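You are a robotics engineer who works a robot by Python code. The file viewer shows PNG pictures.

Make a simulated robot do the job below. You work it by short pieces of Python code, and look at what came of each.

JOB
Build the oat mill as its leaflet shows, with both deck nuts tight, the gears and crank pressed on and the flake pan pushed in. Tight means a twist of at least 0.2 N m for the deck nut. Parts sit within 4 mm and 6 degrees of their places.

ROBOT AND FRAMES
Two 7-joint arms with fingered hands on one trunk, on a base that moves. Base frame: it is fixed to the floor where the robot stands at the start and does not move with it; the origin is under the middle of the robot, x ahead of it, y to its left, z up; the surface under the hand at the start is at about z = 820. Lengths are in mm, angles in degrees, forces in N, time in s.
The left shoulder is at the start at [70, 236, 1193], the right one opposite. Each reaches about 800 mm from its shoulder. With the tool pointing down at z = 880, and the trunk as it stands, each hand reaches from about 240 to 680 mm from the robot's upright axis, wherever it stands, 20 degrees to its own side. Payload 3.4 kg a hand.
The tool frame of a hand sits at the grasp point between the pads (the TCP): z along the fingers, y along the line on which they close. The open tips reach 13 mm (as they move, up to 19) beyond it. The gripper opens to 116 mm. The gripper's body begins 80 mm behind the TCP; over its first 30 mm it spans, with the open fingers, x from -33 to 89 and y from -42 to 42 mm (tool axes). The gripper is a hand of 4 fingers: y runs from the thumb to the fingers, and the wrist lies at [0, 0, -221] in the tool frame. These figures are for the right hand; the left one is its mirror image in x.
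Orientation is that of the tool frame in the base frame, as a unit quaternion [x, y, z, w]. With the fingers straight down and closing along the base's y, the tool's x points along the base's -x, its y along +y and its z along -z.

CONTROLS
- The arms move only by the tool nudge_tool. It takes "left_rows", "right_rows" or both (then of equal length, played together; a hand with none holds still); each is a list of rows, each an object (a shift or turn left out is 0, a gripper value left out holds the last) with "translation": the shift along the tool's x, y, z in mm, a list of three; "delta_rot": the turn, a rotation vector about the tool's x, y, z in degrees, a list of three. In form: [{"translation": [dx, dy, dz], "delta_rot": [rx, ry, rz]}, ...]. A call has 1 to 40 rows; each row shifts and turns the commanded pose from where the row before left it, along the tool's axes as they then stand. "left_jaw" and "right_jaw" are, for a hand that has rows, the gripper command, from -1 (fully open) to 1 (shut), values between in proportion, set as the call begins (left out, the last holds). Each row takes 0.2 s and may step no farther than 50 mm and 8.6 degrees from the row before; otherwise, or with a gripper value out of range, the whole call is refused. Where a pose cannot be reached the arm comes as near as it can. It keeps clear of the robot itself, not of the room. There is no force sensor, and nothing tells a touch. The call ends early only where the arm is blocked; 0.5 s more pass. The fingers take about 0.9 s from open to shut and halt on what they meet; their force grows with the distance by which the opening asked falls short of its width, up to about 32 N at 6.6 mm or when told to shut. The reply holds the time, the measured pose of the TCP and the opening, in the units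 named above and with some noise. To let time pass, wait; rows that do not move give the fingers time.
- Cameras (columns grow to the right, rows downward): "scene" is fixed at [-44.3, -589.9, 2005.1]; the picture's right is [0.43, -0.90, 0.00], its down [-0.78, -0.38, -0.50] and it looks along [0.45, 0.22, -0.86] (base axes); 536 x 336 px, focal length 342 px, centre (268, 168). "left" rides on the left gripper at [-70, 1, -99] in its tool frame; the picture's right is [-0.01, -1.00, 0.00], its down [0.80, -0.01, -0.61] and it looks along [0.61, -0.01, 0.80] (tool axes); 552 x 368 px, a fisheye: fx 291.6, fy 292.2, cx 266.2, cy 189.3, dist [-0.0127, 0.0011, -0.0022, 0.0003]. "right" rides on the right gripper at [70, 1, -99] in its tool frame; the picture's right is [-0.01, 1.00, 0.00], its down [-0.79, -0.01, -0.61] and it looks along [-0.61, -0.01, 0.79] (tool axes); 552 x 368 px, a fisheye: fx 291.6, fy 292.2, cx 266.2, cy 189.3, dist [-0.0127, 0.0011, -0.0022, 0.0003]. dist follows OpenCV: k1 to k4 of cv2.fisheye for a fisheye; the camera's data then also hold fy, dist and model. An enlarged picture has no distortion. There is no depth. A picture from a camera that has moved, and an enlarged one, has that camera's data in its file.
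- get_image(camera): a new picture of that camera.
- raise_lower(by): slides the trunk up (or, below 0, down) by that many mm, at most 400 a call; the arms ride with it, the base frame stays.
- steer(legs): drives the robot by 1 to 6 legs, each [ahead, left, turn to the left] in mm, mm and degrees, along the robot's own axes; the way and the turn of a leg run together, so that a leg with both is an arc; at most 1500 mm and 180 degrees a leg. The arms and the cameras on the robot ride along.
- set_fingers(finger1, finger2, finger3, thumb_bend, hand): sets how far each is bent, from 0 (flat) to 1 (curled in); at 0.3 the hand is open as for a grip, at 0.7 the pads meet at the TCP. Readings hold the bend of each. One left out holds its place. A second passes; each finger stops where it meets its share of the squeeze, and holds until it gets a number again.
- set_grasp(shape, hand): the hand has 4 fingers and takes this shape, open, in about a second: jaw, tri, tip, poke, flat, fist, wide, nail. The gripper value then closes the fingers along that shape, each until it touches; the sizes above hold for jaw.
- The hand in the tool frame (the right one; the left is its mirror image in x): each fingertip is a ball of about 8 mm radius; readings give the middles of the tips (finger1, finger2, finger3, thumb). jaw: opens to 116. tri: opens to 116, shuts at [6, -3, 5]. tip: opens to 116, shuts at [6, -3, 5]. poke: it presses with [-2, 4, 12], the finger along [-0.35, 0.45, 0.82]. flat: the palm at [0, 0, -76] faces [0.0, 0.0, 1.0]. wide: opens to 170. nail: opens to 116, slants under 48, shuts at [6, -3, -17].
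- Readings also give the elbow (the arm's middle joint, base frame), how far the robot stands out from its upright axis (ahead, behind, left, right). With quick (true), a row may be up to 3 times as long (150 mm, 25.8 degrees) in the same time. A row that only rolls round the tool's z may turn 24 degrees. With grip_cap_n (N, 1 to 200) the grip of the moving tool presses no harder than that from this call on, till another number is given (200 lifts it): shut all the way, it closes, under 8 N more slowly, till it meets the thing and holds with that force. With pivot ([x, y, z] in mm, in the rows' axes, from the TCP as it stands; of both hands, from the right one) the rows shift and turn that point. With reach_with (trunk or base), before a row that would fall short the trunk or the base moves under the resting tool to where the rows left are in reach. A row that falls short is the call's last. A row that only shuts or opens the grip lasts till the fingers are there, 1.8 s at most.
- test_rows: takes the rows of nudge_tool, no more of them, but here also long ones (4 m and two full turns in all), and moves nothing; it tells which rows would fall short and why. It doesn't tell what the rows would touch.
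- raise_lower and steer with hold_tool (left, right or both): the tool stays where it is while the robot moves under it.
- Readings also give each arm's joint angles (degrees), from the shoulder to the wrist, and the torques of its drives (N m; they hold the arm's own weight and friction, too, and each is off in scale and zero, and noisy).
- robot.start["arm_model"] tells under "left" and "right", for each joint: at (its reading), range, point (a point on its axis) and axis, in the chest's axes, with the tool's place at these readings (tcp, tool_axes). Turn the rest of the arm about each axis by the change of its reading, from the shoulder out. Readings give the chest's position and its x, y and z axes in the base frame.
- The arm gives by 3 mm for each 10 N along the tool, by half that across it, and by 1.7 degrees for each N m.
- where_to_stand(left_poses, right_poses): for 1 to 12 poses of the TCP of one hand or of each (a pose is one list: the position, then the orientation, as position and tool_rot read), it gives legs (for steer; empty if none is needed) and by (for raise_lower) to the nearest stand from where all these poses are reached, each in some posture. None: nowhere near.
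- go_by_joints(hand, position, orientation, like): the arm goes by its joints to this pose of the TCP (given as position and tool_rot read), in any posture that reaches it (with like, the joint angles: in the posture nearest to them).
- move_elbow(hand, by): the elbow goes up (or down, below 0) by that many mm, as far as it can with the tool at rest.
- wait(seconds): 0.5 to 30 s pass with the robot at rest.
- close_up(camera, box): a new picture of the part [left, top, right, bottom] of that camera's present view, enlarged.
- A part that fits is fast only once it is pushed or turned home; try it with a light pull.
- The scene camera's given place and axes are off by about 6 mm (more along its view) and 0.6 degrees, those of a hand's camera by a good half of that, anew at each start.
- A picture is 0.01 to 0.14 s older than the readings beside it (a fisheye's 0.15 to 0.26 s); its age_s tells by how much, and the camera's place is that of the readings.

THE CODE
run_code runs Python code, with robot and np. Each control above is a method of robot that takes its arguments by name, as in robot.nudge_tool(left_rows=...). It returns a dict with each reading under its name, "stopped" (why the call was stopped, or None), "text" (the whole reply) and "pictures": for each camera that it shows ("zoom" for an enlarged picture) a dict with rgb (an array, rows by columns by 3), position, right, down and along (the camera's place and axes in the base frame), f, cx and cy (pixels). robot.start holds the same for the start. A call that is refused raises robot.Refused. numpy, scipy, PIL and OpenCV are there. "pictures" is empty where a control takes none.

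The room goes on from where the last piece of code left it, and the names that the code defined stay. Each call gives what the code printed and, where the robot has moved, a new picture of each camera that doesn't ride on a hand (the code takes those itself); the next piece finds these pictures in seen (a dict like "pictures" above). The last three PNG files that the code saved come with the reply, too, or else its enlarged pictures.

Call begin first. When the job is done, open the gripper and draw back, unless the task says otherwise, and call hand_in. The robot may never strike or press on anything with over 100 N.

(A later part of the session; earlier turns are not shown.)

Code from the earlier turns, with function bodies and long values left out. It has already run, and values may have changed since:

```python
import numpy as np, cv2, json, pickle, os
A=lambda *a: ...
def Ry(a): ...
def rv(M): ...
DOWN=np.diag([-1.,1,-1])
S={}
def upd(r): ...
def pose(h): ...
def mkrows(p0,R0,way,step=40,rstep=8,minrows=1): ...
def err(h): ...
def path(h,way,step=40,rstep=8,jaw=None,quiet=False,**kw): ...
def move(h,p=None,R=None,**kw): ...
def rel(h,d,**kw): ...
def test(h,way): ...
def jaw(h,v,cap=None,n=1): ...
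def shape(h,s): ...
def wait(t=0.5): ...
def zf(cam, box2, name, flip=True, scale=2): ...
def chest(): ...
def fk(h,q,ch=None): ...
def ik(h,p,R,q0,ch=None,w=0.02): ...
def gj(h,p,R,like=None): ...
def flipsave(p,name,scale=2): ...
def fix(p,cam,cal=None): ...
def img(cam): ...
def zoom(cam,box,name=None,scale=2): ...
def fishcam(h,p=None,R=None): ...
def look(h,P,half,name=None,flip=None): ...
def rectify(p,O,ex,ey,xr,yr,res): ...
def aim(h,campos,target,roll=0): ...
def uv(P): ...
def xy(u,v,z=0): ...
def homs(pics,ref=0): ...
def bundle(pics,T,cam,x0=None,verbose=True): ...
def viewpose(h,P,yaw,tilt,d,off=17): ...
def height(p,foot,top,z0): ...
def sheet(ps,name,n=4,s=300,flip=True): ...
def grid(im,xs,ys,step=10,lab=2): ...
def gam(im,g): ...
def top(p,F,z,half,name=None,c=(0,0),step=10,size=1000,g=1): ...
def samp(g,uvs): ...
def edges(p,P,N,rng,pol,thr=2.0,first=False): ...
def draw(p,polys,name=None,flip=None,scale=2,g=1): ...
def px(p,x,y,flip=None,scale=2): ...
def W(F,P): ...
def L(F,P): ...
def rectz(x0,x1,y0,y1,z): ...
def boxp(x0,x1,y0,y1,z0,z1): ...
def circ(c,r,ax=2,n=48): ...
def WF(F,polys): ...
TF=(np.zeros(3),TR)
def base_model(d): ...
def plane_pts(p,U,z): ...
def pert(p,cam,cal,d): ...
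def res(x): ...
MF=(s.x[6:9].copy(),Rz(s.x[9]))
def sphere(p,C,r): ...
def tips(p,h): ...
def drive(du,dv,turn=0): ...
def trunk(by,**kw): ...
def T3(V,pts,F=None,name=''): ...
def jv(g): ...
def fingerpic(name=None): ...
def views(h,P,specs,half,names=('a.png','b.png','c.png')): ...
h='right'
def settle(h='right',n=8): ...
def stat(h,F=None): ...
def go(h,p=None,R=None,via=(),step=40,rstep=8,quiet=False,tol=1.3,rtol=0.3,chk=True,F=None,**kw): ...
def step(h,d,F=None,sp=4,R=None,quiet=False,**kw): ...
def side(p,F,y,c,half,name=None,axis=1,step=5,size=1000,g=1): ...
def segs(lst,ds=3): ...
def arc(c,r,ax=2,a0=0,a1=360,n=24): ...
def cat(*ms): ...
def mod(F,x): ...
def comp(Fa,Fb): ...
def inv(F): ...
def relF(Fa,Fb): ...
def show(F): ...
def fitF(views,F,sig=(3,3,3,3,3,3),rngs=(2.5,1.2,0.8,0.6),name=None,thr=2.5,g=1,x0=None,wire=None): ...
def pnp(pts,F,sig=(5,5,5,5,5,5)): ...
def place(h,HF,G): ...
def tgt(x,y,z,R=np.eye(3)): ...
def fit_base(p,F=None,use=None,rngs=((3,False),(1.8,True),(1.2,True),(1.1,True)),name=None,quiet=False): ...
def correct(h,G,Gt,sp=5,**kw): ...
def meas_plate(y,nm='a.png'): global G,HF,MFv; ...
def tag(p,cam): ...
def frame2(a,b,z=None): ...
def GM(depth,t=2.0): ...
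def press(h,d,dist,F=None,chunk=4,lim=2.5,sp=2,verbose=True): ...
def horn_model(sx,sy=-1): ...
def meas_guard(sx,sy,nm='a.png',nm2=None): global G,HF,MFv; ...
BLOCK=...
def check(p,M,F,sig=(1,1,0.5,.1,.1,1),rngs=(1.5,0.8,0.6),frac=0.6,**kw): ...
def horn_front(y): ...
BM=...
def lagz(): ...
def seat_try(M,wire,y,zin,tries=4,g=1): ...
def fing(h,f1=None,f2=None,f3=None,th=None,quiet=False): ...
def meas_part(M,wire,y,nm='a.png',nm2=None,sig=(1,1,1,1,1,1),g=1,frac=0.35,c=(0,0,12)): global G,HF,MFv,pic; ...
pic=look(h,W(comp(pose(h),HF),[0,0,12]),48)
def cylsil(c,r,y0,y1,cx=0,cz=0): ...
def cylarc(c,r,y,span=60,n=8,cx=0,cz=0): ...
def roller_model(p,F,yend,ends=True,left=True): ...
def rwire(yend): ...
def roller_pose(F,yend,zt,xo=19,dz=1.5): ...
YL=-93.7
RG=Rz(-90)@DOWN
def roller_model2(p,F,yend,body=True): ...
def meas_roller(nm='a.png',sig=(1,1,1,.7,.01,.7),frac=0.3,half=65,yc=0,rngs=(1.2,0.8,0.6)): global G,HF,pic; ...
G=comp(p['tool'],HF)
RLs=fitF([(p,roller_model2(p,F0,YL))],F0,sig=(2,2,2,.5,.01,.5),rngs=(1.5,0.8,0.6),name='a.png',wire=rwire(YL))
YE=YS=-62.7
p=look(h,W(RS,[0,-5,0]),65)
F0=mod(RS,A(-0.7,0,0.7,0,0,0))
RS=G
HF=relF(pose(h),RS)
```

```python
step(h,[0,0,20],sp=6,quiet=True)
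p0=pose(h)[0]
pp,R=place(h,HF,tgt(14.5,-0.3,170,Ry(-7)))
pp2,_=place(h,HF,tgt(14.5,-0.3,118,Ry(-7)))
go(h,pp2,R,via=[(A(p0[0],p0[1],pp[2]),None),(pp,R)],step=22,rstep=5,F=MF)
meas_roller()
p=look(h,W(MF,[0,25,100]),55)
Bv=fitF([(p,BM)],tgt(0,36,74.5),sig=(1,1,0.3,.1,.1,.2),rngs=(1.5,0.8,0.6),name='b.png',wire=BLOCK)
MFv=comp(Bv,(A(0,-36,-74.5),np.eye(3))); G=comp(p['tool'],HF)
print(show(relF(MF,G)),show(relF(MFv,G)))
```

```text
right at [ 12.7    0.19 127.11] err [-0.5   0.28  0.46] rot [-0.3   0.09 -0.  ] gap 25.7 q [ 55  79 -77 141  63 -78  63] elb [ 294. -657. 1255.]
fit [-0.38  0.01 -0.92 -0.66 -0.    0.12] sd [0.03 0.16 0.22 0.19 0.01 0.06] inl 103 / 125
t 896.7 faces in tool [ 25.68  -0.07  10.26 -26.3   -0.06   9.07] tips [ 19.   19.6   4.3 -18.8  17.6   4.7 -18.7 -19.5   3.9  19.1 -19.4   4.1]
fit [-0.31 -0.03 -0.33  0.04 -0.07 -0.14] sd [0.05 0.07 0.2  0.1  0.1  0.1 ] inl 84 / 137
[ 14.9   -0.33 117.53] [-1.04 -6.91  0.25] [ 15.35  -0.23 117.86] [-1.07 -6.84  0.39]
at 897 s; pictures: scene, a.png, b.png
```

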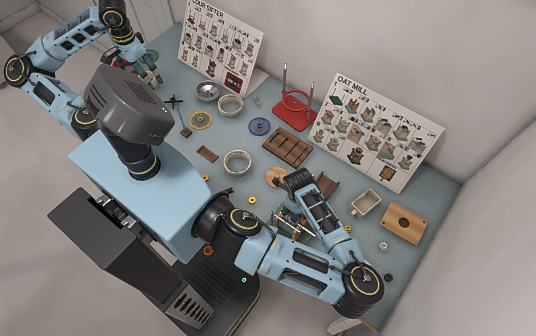

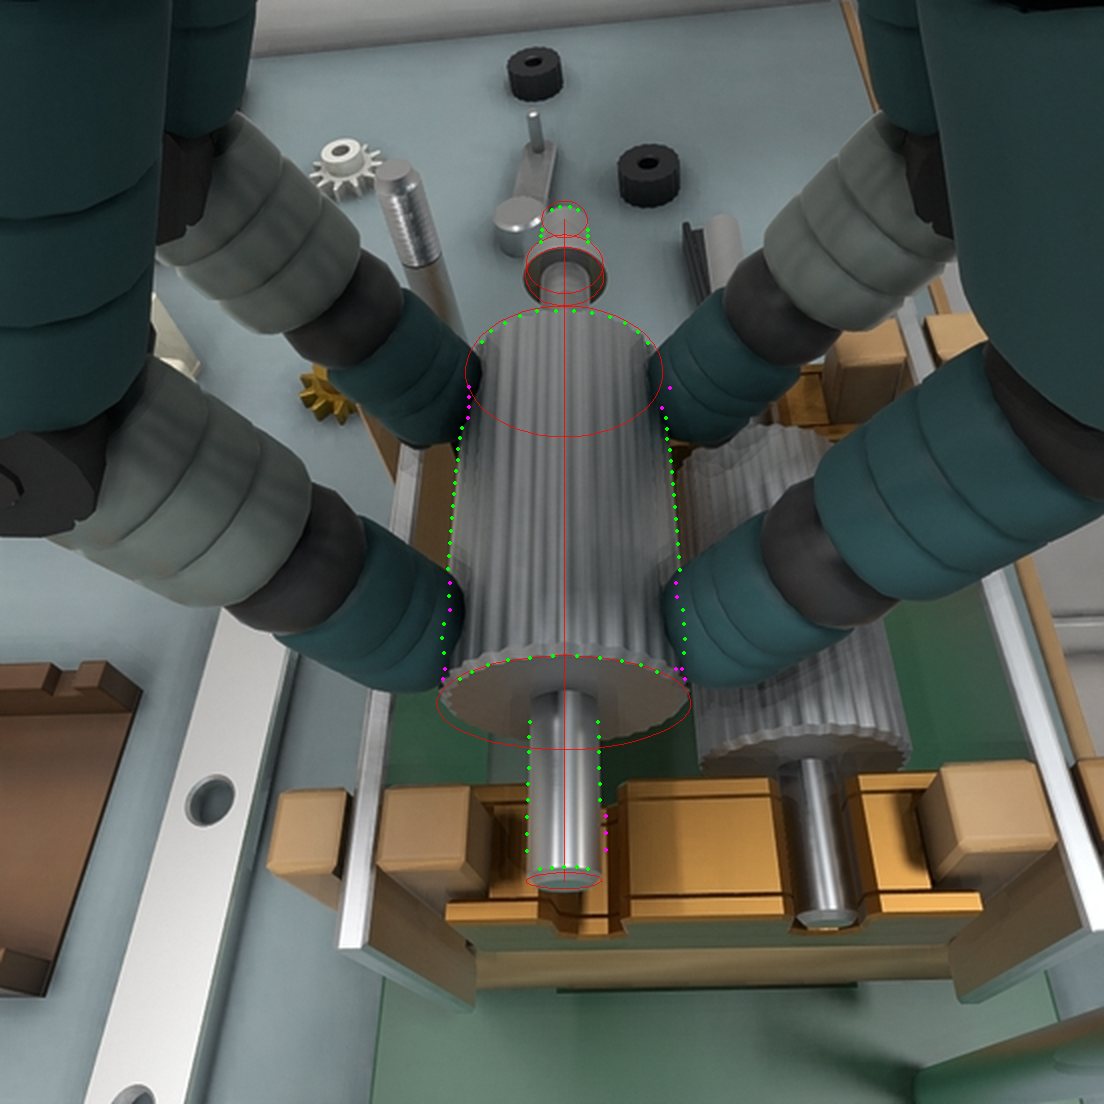

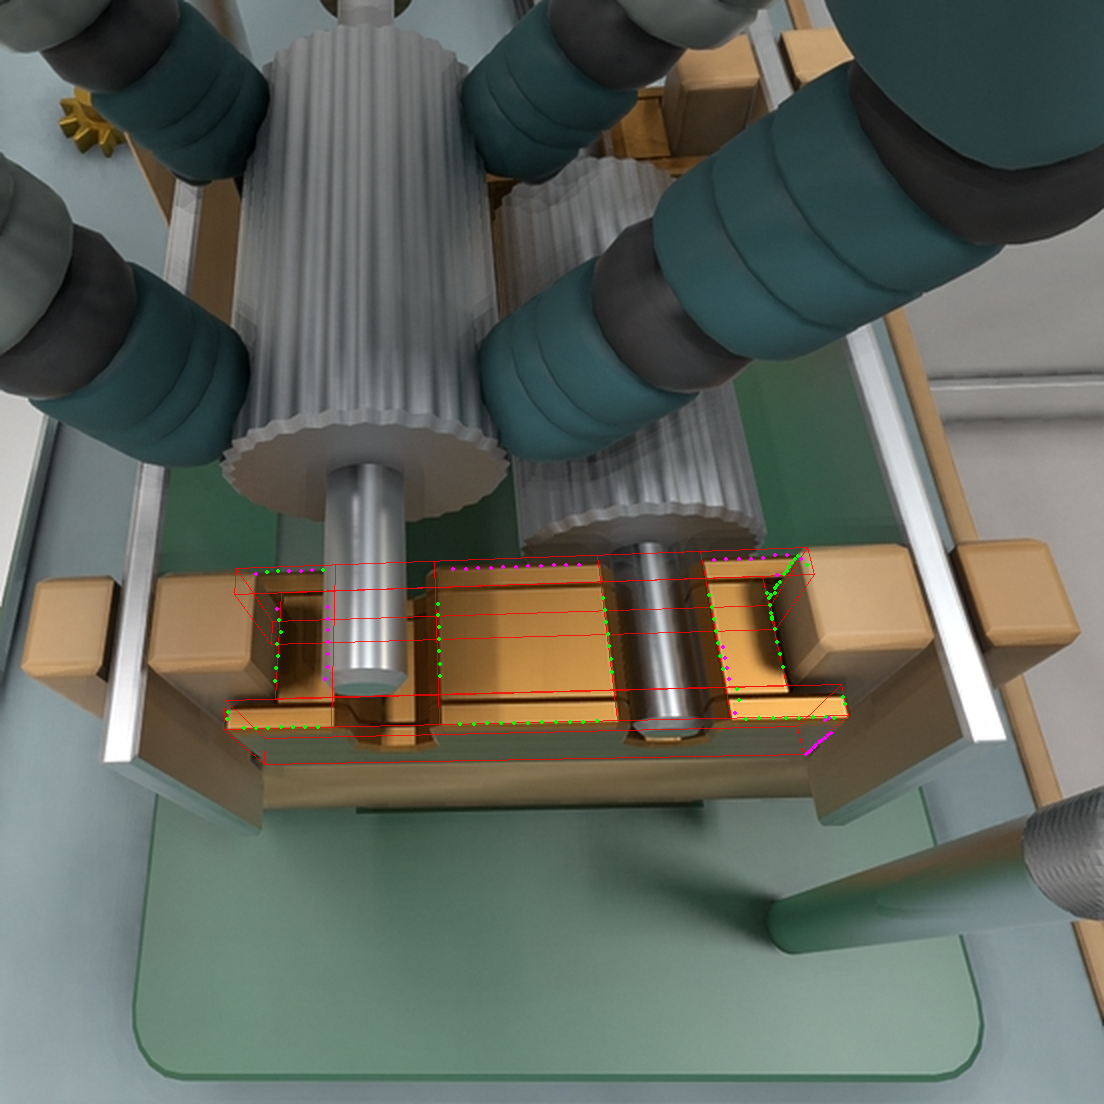

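```python
step(h,[-0.5,0,0],MF,sp=1,quiet=True)
press(h,[0,0,-1],9,chunk=3,lim=2,sp=1.5)
meas_roller(); c=L(MF,G[0]); print(show(relF(MF,G)))
if abs(c[0]-15)<2 and abs(c[1]+0.2)<1.3 and c[2]<112:
    jaw(h,jv(32)); wait(0.7); stat(h,MF)
p=look(h,W(MF,[0,5,95]),70); draw(p,WF(tgt(15.5,0,88.7),rwire(YS)),'b.png');
```

```text
pressed 9 lags [1.4, 0.7, 0.4]
right at [ 14.03   1.18 118.81] err [1.33 1.27 1.16] rot [-0.38 -0.06 -0.01] gap 25.9
fit [-0.01  0.01 -0.19 -0.19 -0.   -0.16] sd [0.03 0.16 0.22 0.2  0.01 0.06] inl 108 / 125
t 900.4 faces in tool [ 25.69  -0.01  10.54 -26.3   -0.15   9.18] tips [ 19.   19.6   4.3 -18.9  17.3   4.3 -18.7 -19.5   3.9  19.  -19.    4. ]
[ 15.25   0.61 109.25] [-1.08 -6.9   0.09]
right gap 30.8 tips [[19.2, 22.9, 5.8], [-19.1, 23.4, 3.8], [-18.8, -24.4, 5.2], [18.6, -23.3, 5.0]]
right at [ 11.93   1.46 119.21] err [-0.77  1.55  1.56] rot [-0.38 -0.06 -0.01] gap 32.2
at 902 s; pictures: scene, a.png, b.png
```

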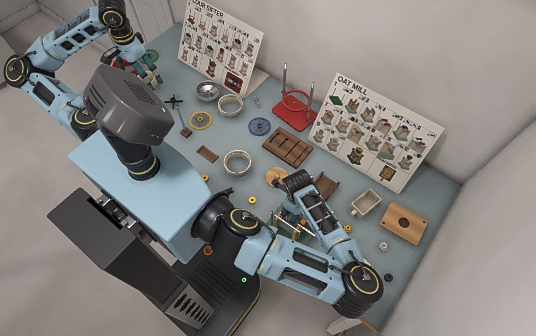

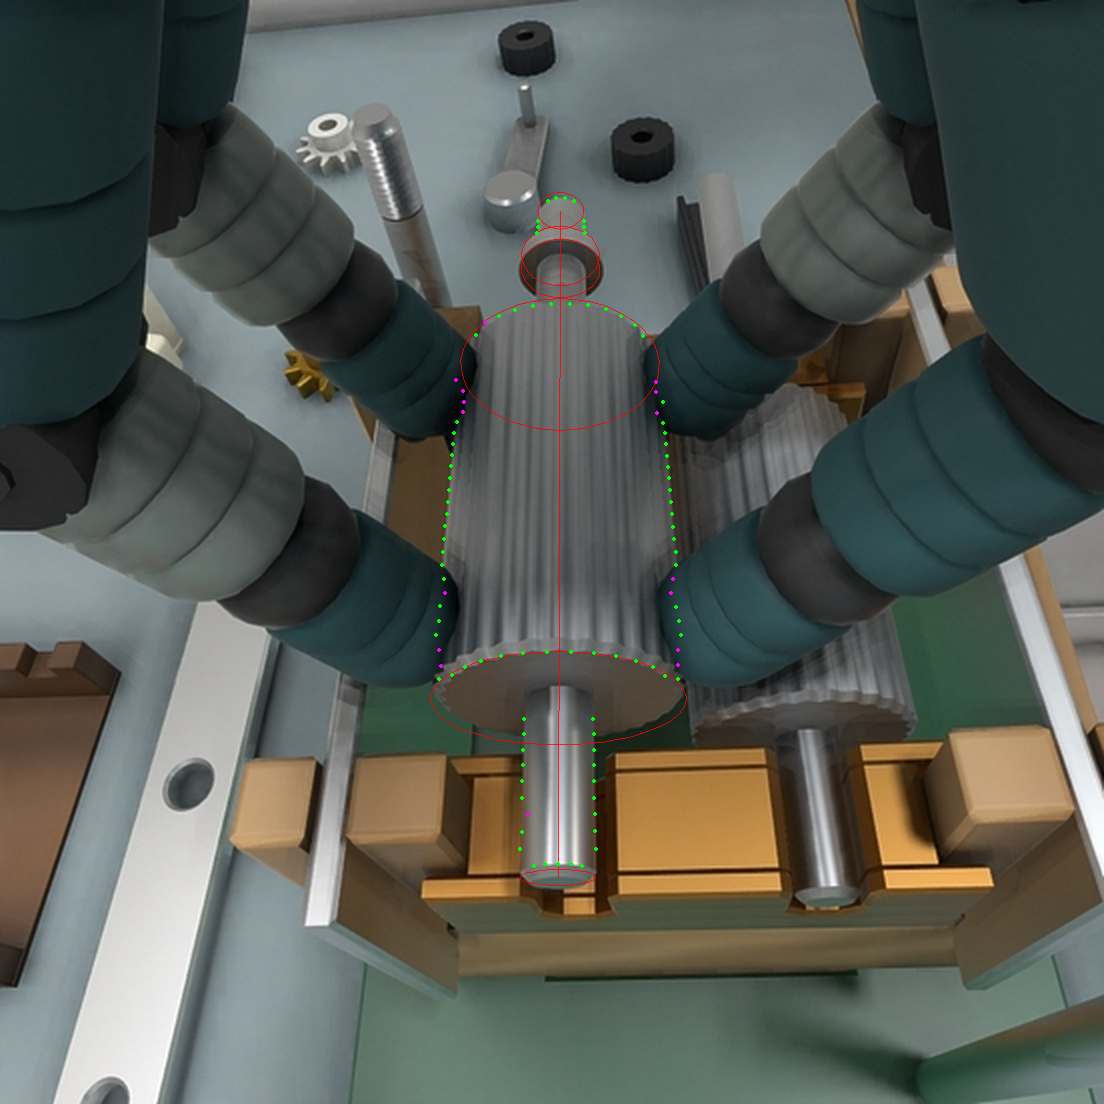

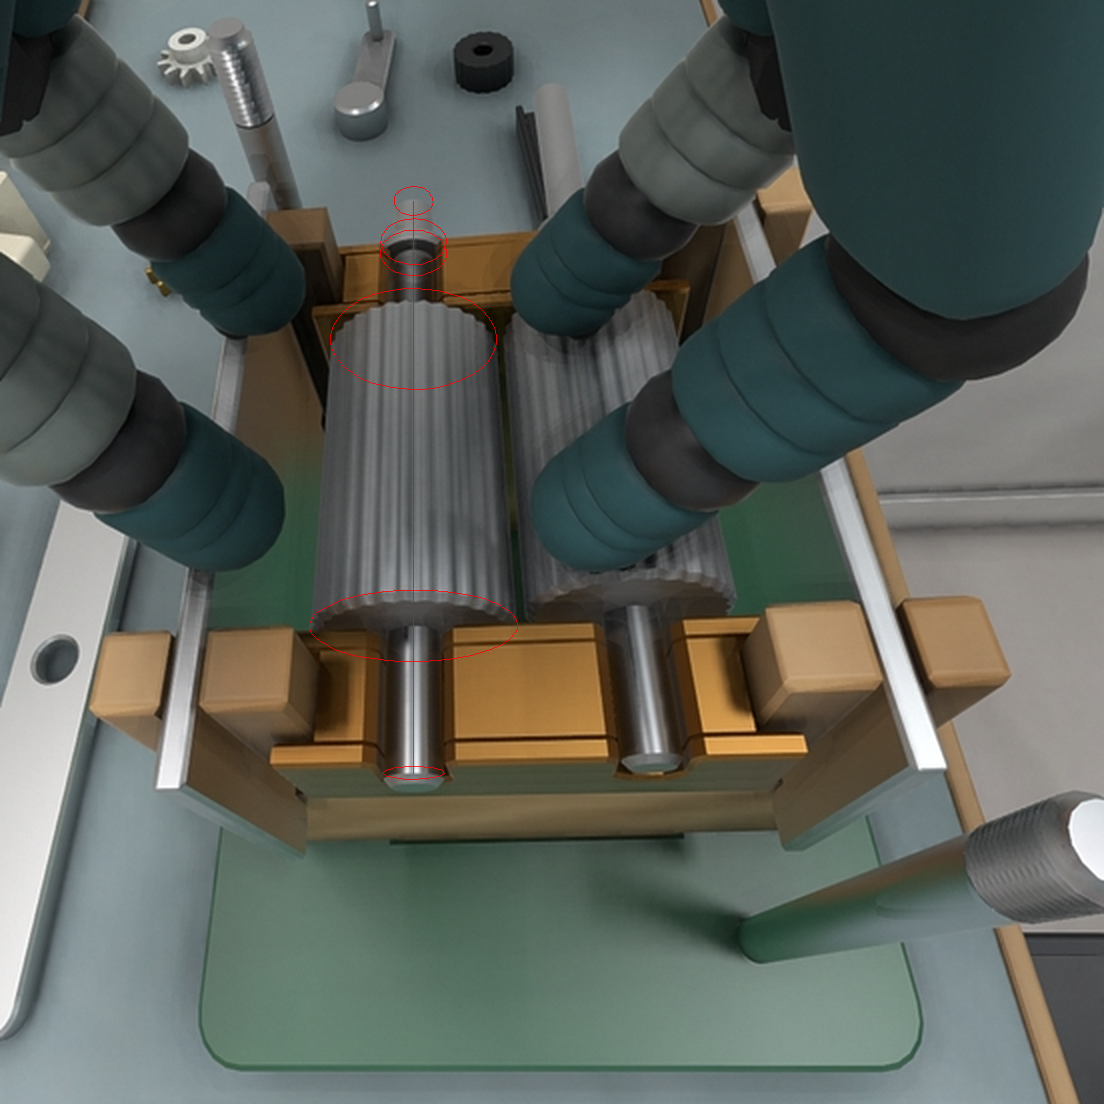

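```python
step(h,[0,0,60],MF,sp=12,quiet=True)
shape(h,'jaw')
drive(-70,0,0)
V=views(h,xy(450,-595,826),[(-90,-10,150),(-45,-5,150),(0,-5,150)],50)
```

```text
robot uv [  89.91 -153.15] -12.1 stands out [404.0, 263.0, 577.0, 565.0] right [ 412.3  -396.75 1027.5 ] left [ 395.89  206.63 1219.9 ]
right at [ 449.88 -618.28  862.7 ] err [-0.12  0.69 -1.05] rot [0.23 0.29 0.05] gap 115.1 q [ 44  83 -79  90  97 -55   0] elb [ 200. -657. 1258.]
right at [ 463.4 -610.7  866. ] err [-1.15 -1.14  0.3 ] rot [ 0.01 -0.05  0.23] gap 115.1 q [ 46  79 -77  91  86 -62 -35] elb [ 214. -654. 1245.]
right at [ 469.15 -594.96  866.4 ] err [-1.43  0.04  0.7 ] rot [-0.17  0.09  0.06] gap 115.1 q [ 49  76 -79  92  80 -66 -73] elb [ 230. -649. 1238.]
at 919 s; pictures: scene, a.png, b.png, c.png
```

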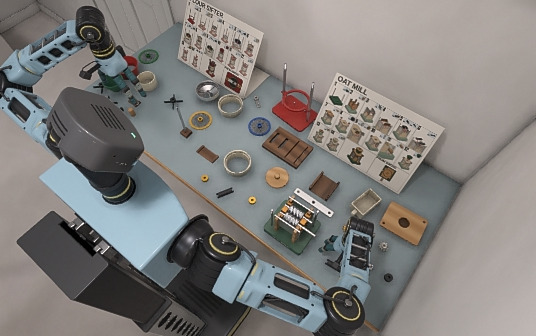

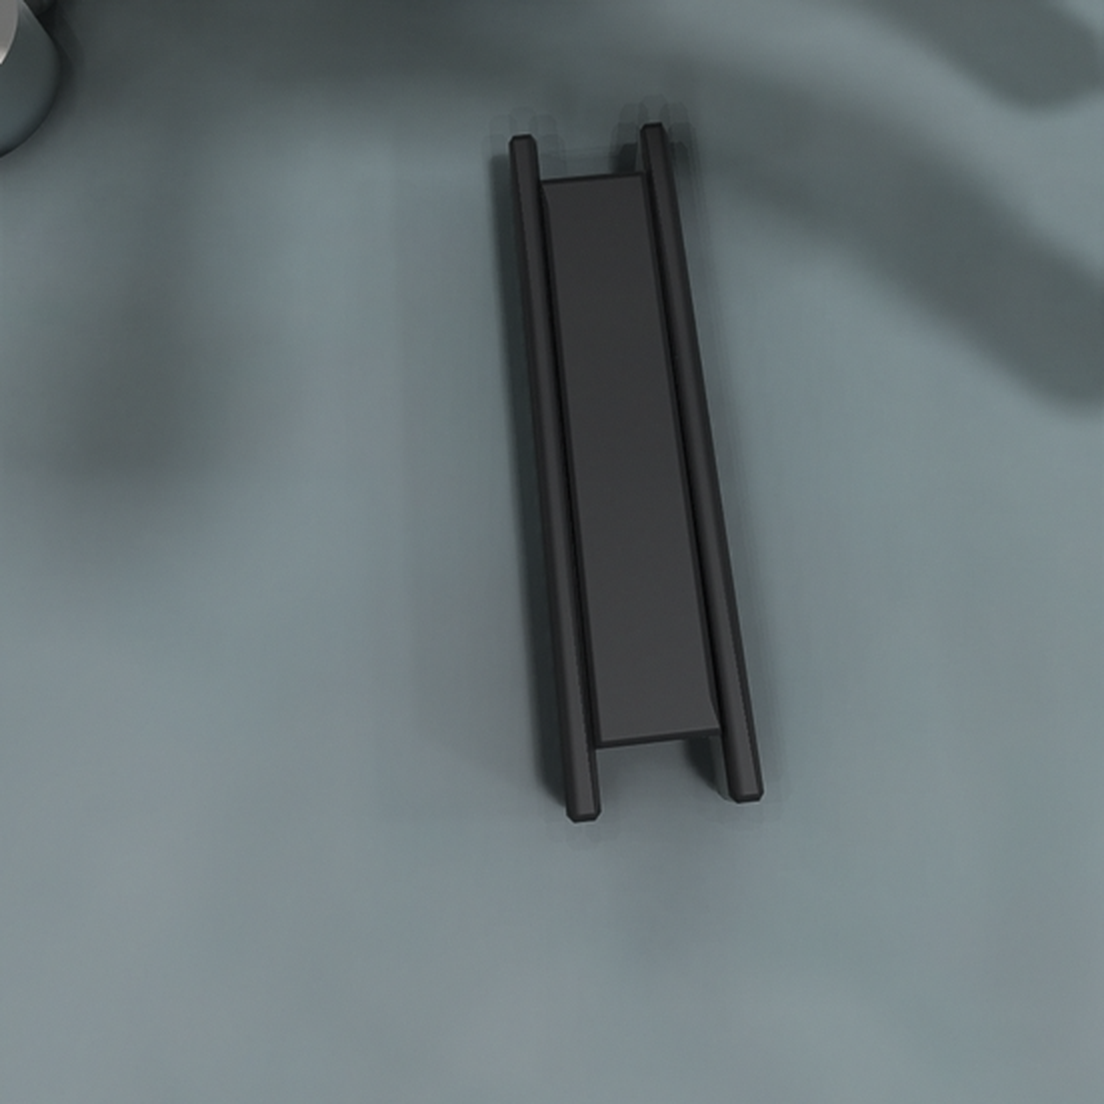

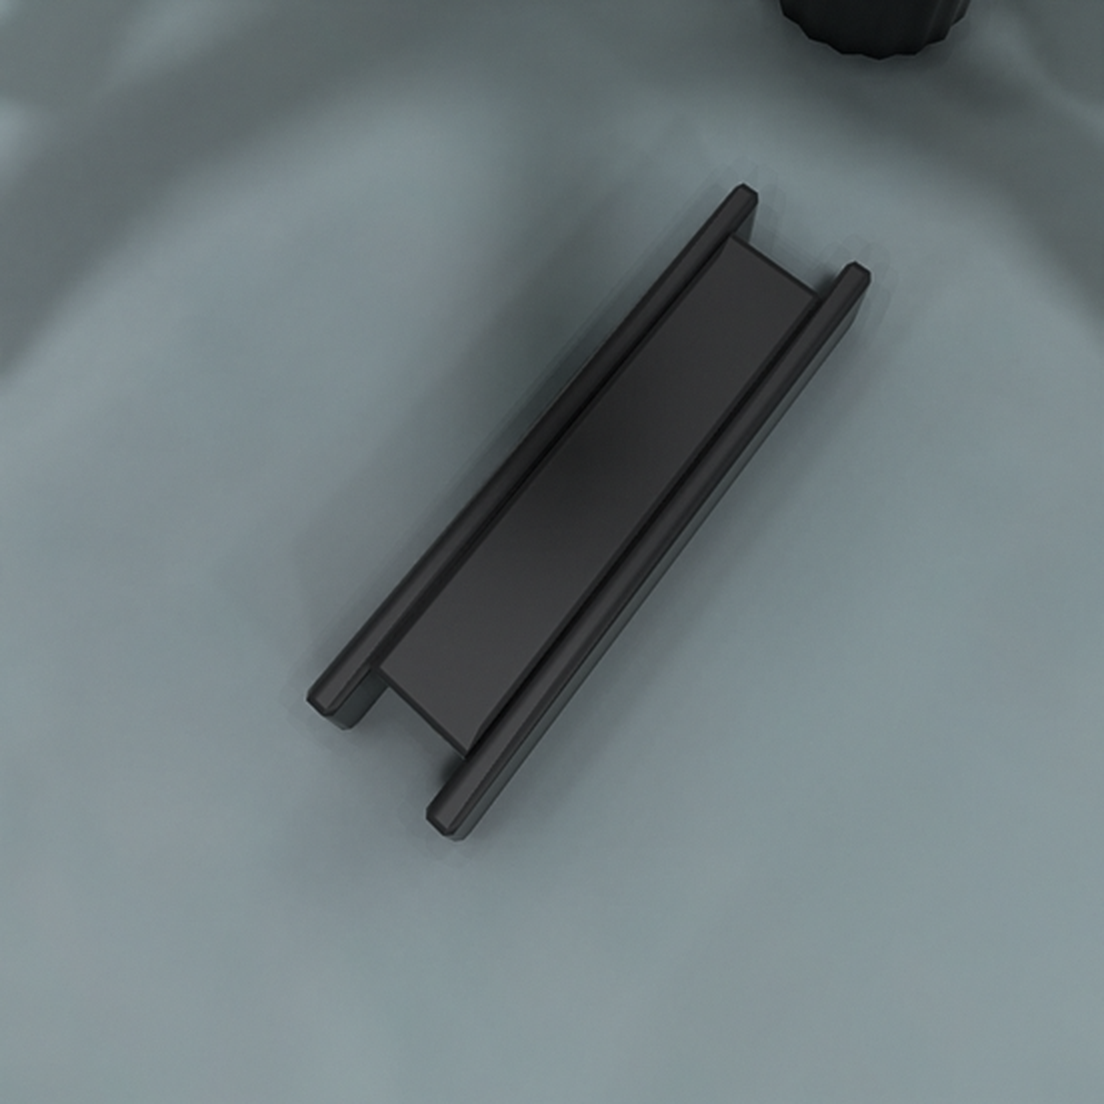

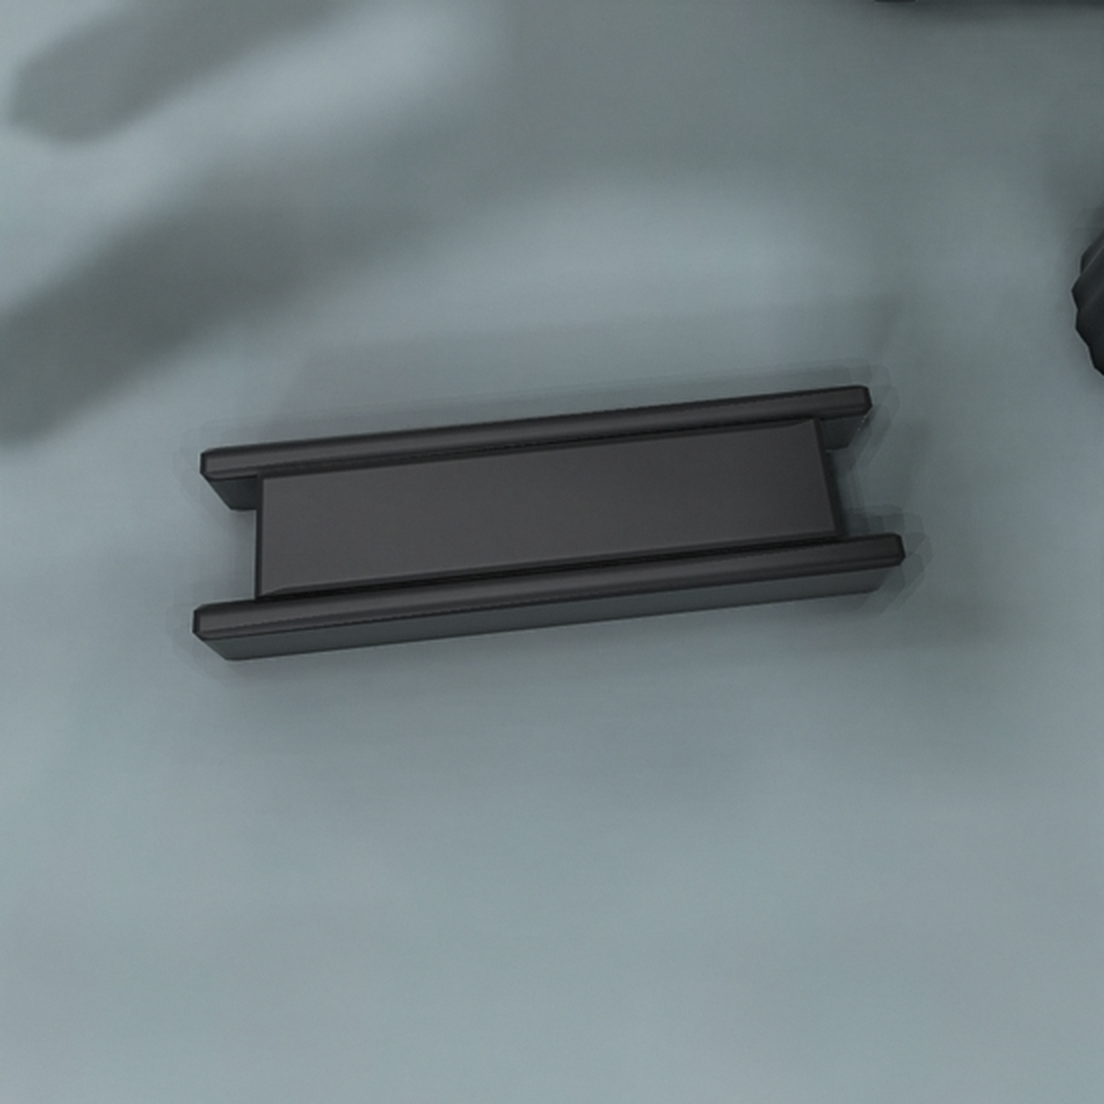

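```python
a=T3(V,{0:(522,141),1:(745,192),2:(864,398)},name='far flange, right end')
b=T3(V,{0:(652,129),1:(857,272),2:(897,547)},name='near flange, right end')
c=T3(V,{0:(583,813),1:(322,700),2:(207,463)},name='far flange, left end')
d=T3(V,{0:(746,793),1:(443,818),2:(200,622)},name='near flange, left end')
CF=frame2((c+d)/2,(a+b)/2,820); print(show(relF(TF,CF)))
print(L(CF,[a,b,c,d]))
T3(V,{0:(600,742),1:(382,671),2:(264,479)},CF,'body corner far-left')
T3(V,{0:(545,185),1:(732,241),2:(817,421)},CF,'body corner far-right')
T3(V,{1:(462,840),2:(232,659)},CF,'bottom near-left');
```

```text
far flange, right end [ 454.03 -625.45  836.58] res [0.11 0.09 0.21]
near flange, right end [ 440.1  -626.96  836.09] res [0.17 0.04 0.18]
far flange, left end [ 447.85 -563.08  836.8 ] res [0.27 0.35 0.38]
near flange, left end [ 433.85 -564.47  836.77] res [0.3  0.39 0.44]
[ 443.96 -594.99  820.  ] [  0.     0.   -84.32]
[[ 31.31   7.    16.58]
 [ 31.43  -7.    16.09]
 [-31.36   7.03  16.8 ]
 [-31.37  -7.03  16.77]]
body corner far-left [-26.26   4.98  16.08] res [0.29 0.37 0.27]
body corner far-right [26.22  5.07 16.22] res [0.08 0.19 0.13]
bottom near-left [-31.53  -8.3    4.1 ] res [0.01 0.01]
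at 919 s; pictures: none, as the robot has not moved
```

```python
CH=12.5; CX=32.6
CAP=boxp(-CX,CX,5.6,8.6,0,CH)+boxp(-CX,CX,-8.6,-5.6,0,CH)+[rectz(-27.2,27.2,-5.6,5.6,CH-0.3)]
def cap_model(fing=True):
    l=[]
    for s in(-1,1):
        for x0,x1 in ([(-31,-28.5),(-9,9),(28.5,31)] if fing else [(-31,31)]): l+=[((x0,s*8.6,CH-0.9),(x1,s*8.6,CH-0.9))]
        l+=[((-31.5,s*5.6,CH-0.9),(-28.5,s*5.6,CH-0.9))]
        l+=[((-CX,s*6.3,CH-0.9),(-CX,s*7.9,CH-0.9))]*2+[((CX-0.6,s*6.3,CH-0.2),(CX-0.6,s*7.9,CH-0.2))]*2
        l+=[((-CX+0.3,s*6.3,0.4),(-CX+0.3,s*7.9,0.4))]*2
    l+=[((27.0,-4.5,CH-0.4),(27.0,4.5,CH-0.4))]*2+[((-26.3,-4.5,CH-0.3),(-26.3,4.5,CH-0.3))]
    return segs(l,1.5)
CF=(CF[0]+A(0,0,4),CF[1])
CF=fitF([(V[0],cap_model(False))],CF,sig=(1,1,.5,.1,.1,1),rngs=(1.2,0.8,0.6),name='a.png',wire=CAP,g=0.6)
draw(V[2],WF(CF,CAP),'b.png',g=0.6)
jaw(h,jv(34))
go(h,W(CF,[0,0,40]),CF[1]@DOWN)
go(h,W(CF,[0,0,12.5]),CF[1]@DOWN,step=10,tol=0.8)
p=look(h,W(CF,[0,0,6]),48); CM=cap_model()
CF=check(p,CM,CF,name='c.png',wire=CAP,g=0.6,frac=0.5); print(show(relF(p['tool'],CF)))
```

```text
fit [ 0.    0.12  0.06  0.    0.   -0.13] sd [0.07 0.04 0.2  0.1  0.1  0.09] inl 115 / 135
right gap 32.4 tips [[19.2, 25.1, 5.1], [-19.0, 26.1, 5.1], [-19.0, -23.9, 5.0], [19.3, -24.1, 4.9]]
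right at [ 444.85 -595.11  863.7 ] err [ 0.78 -0.13 -0.36] rot [-0.01 -0.16  0.12] gap 32.7 q [ 41  84 -76 101  76 -57  15] elb [ 199. -659. 1261.]
right at [ 445.5  -595.28  835.8 ] err [ 1.42 -0.3  -0.76] rot [-0.01 -0.16  0.12] gap 32.7 q [ 39  80 -78  97  75 -54  15] elb [ 205. -654. 1241.]
fit [ 0.35  0.53 -0.85 -0.   -0.01 -0.14] sd [0.11 0.05 0.16 0.1  0.1  0.15] inl 82 / 85
[-0.18 -1.35 12.31] [ -0.52 179.96   0.33]
at 927 s; pictures: scene, a.png, b.png, c.png
```

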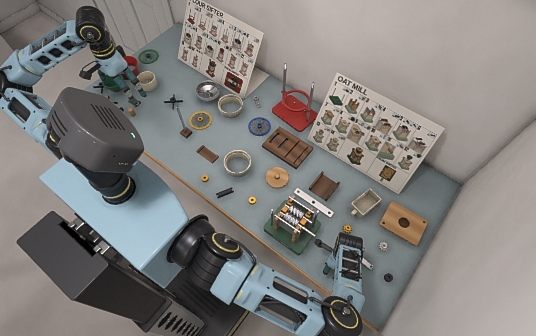

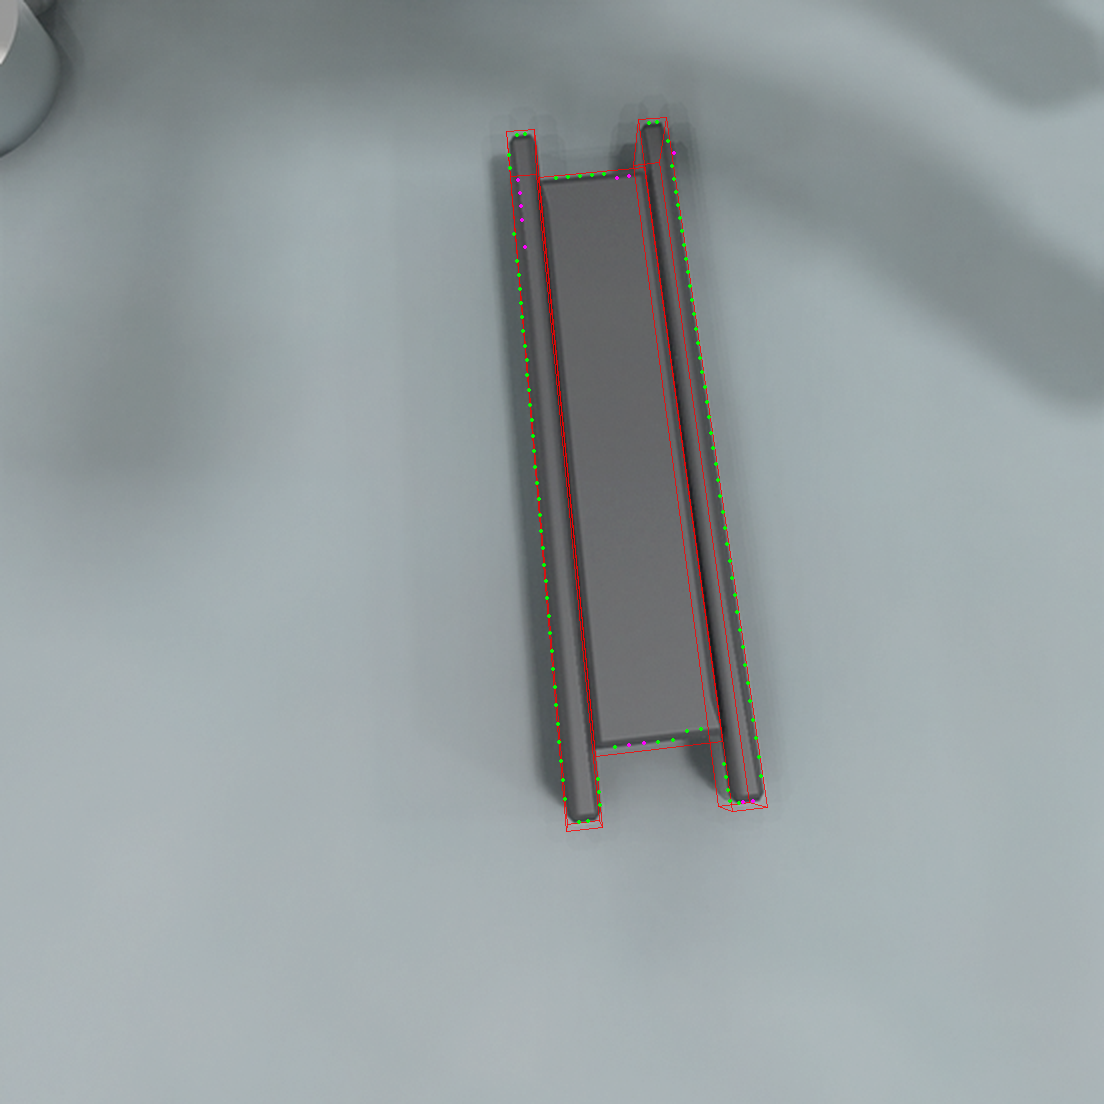

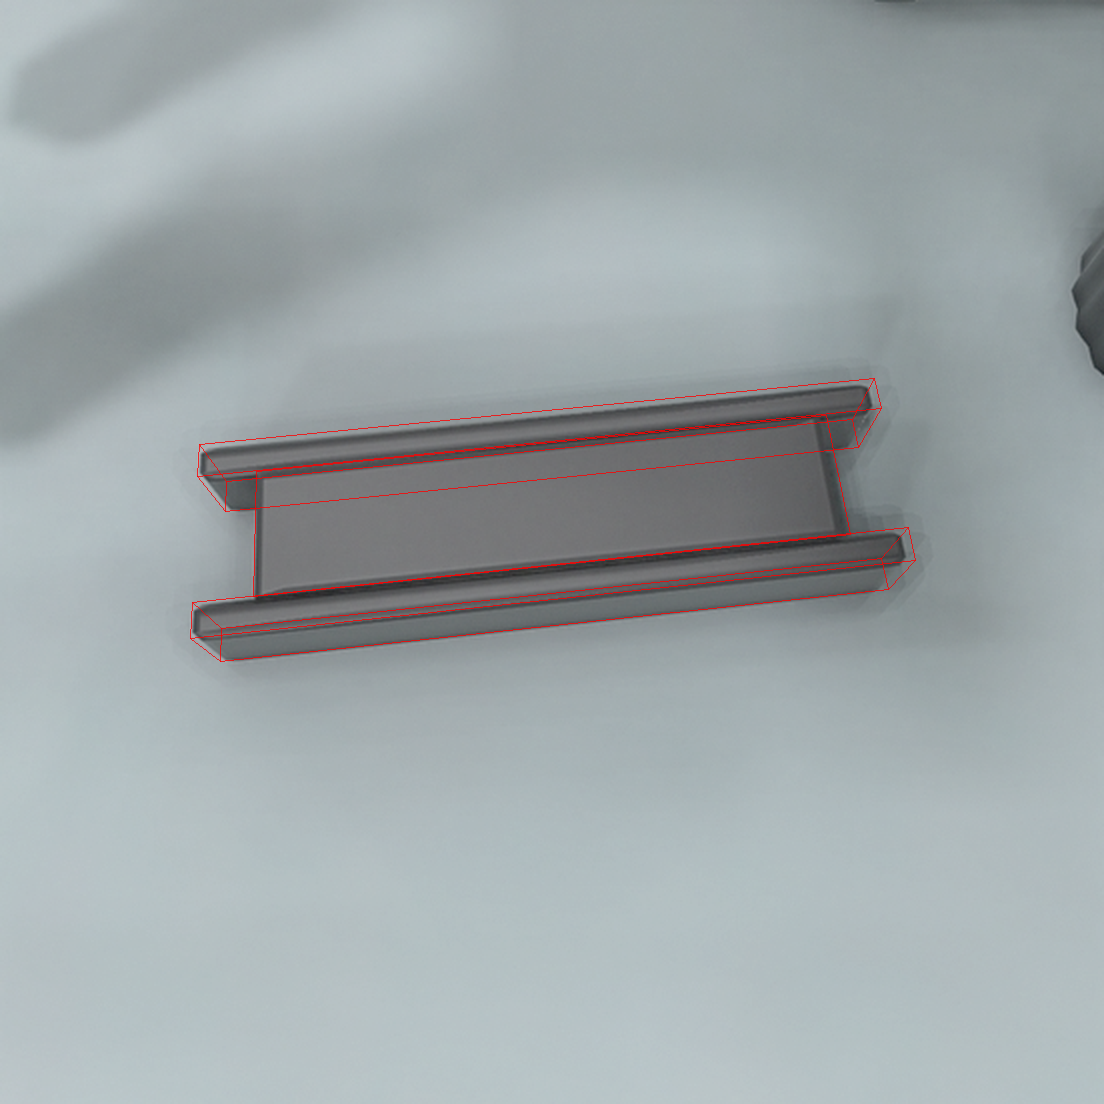

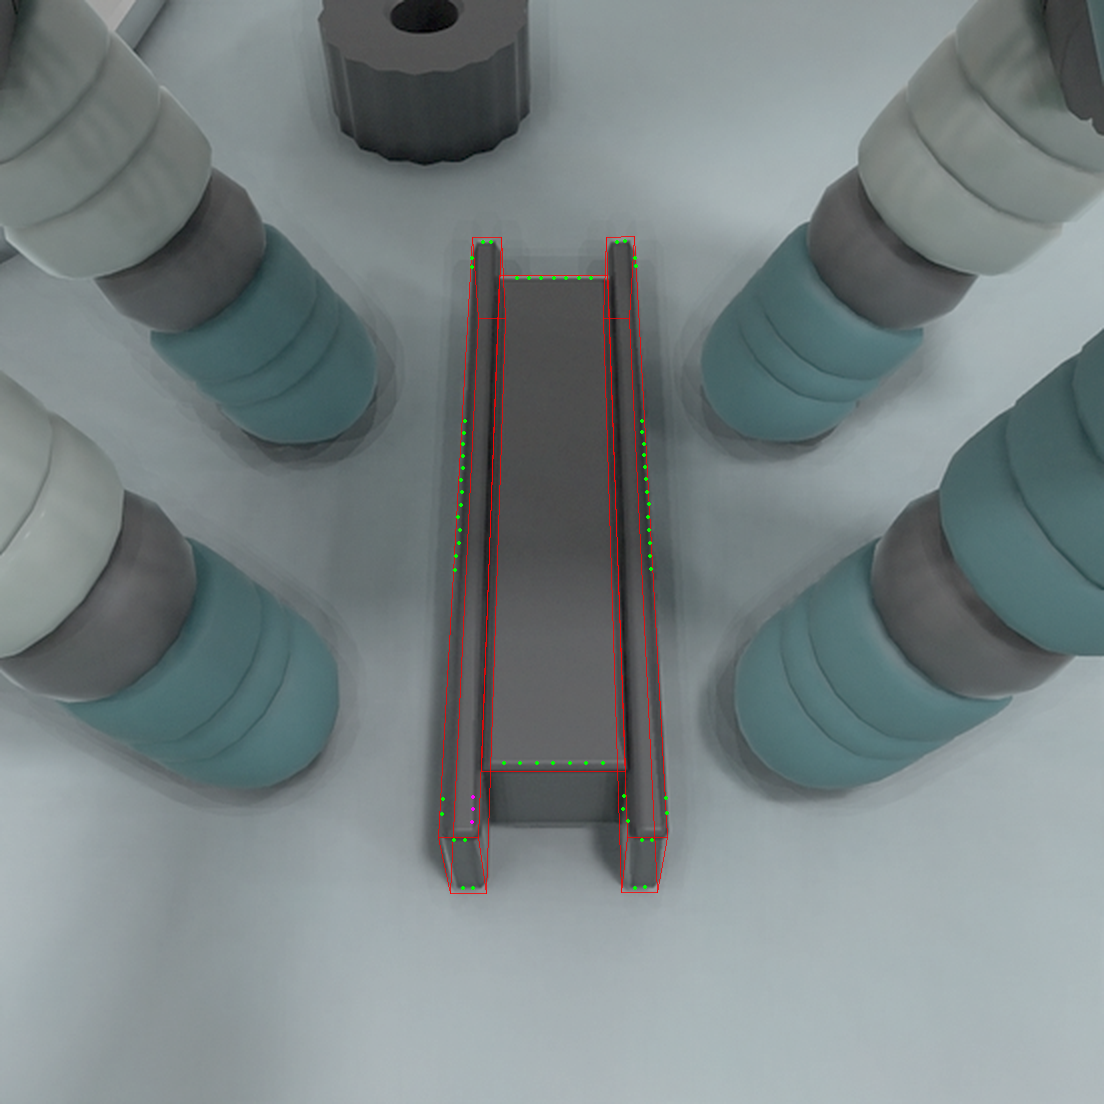

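```python
step(h,[0,-1.2,0],CF,sp=1,quiet=True)
jaw(h,jv(6)); wait(0.5)
HF=relF(pose(h),CF); HF=(A(HF[0][0],0.2,HF[0][2]),DOWN)
def meas_held(M,wire,nm='a.png',c=(0,0,6),half=48,sig=(1,1,1,1,1,1),g=0.6,frac=0.4,rngs=(1.5,0.8,0.6)):
    global G,HF,pic
    pic=look(h,W(comp(pose(h),HF),c),half)
    G=check(pic,M,comp(pic['tool'],HF),sig=sig,rngs=rngs,name=nm,wire=wire,frac=frac,g=g); HF=relF(pic['tool'],G)
    print('in tool',HF[0],rv(DOWN@HF[1]),'gap',S['right_finger_gap'])
step(h,[0,0,8],sp=3); meas_held(CM,CAP)
p0=pose(h)[0]
pp,R=place(h,HF,tgt(0,-36,165)); pp2,_=place(h,HF,tgt(0,-36,120))
go(h,pp2,R,via=[(A(p0[0],p0[1],pp[2]),None),(pp,R)],step=25,rstep=8,F=MF)
meas_part(CM,CAP,-36,'b.png','c.png',g=0.6,c=(0,0,6))
```

```text
right gap 15.0 tips [[18.8, 14.6, 3.9], [-19.1, 14.3, 4.4], [-19.5, -12.5, 4.4], [18.1, -12.0, 2.7]]
right at [ 442.18 -593.13  844.4 ] err [-0.7   1.97 -0.16] rot [ 0.02 -0.16  0.12] gap 15.0
fit [ 1.11  0.28 -0.05 -1.03  0.12 -0.89] sd [0.21 0.13 0.29 0.64 0.3  0.14] inl 83 / 85
in tool [-0.73  0.48 12.35] [-1.03  0.12 -0.89] gap 15.0
right at [ -1.3  -36.99 130.21] err [-0.55 -0.28 -2.12] rot [-0.09  0.   -0.18] gap 14.7 q [ 51  73 -66 123  74 -84 -44] elb [ 242. -644. 1241.]
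fit [-0.18 -0.14  0.41 -0.04  0.13  0.03] sd [0.21 0.13 0.29 0.63 0.31 0.14] inl 80 / 85
fit [ 0.15 -0.41 -0.05  0.   -0.   -0.05] sd [0.14 0.13 0.31 0.05 0.05 0.07] inl 60 / 68
part in mill [ -1.   -35.92 119.54] [-0.22  0.01 -0.04] gap 14.7
at 939 s; pictures: scene, a.png, b.png, c.png
```

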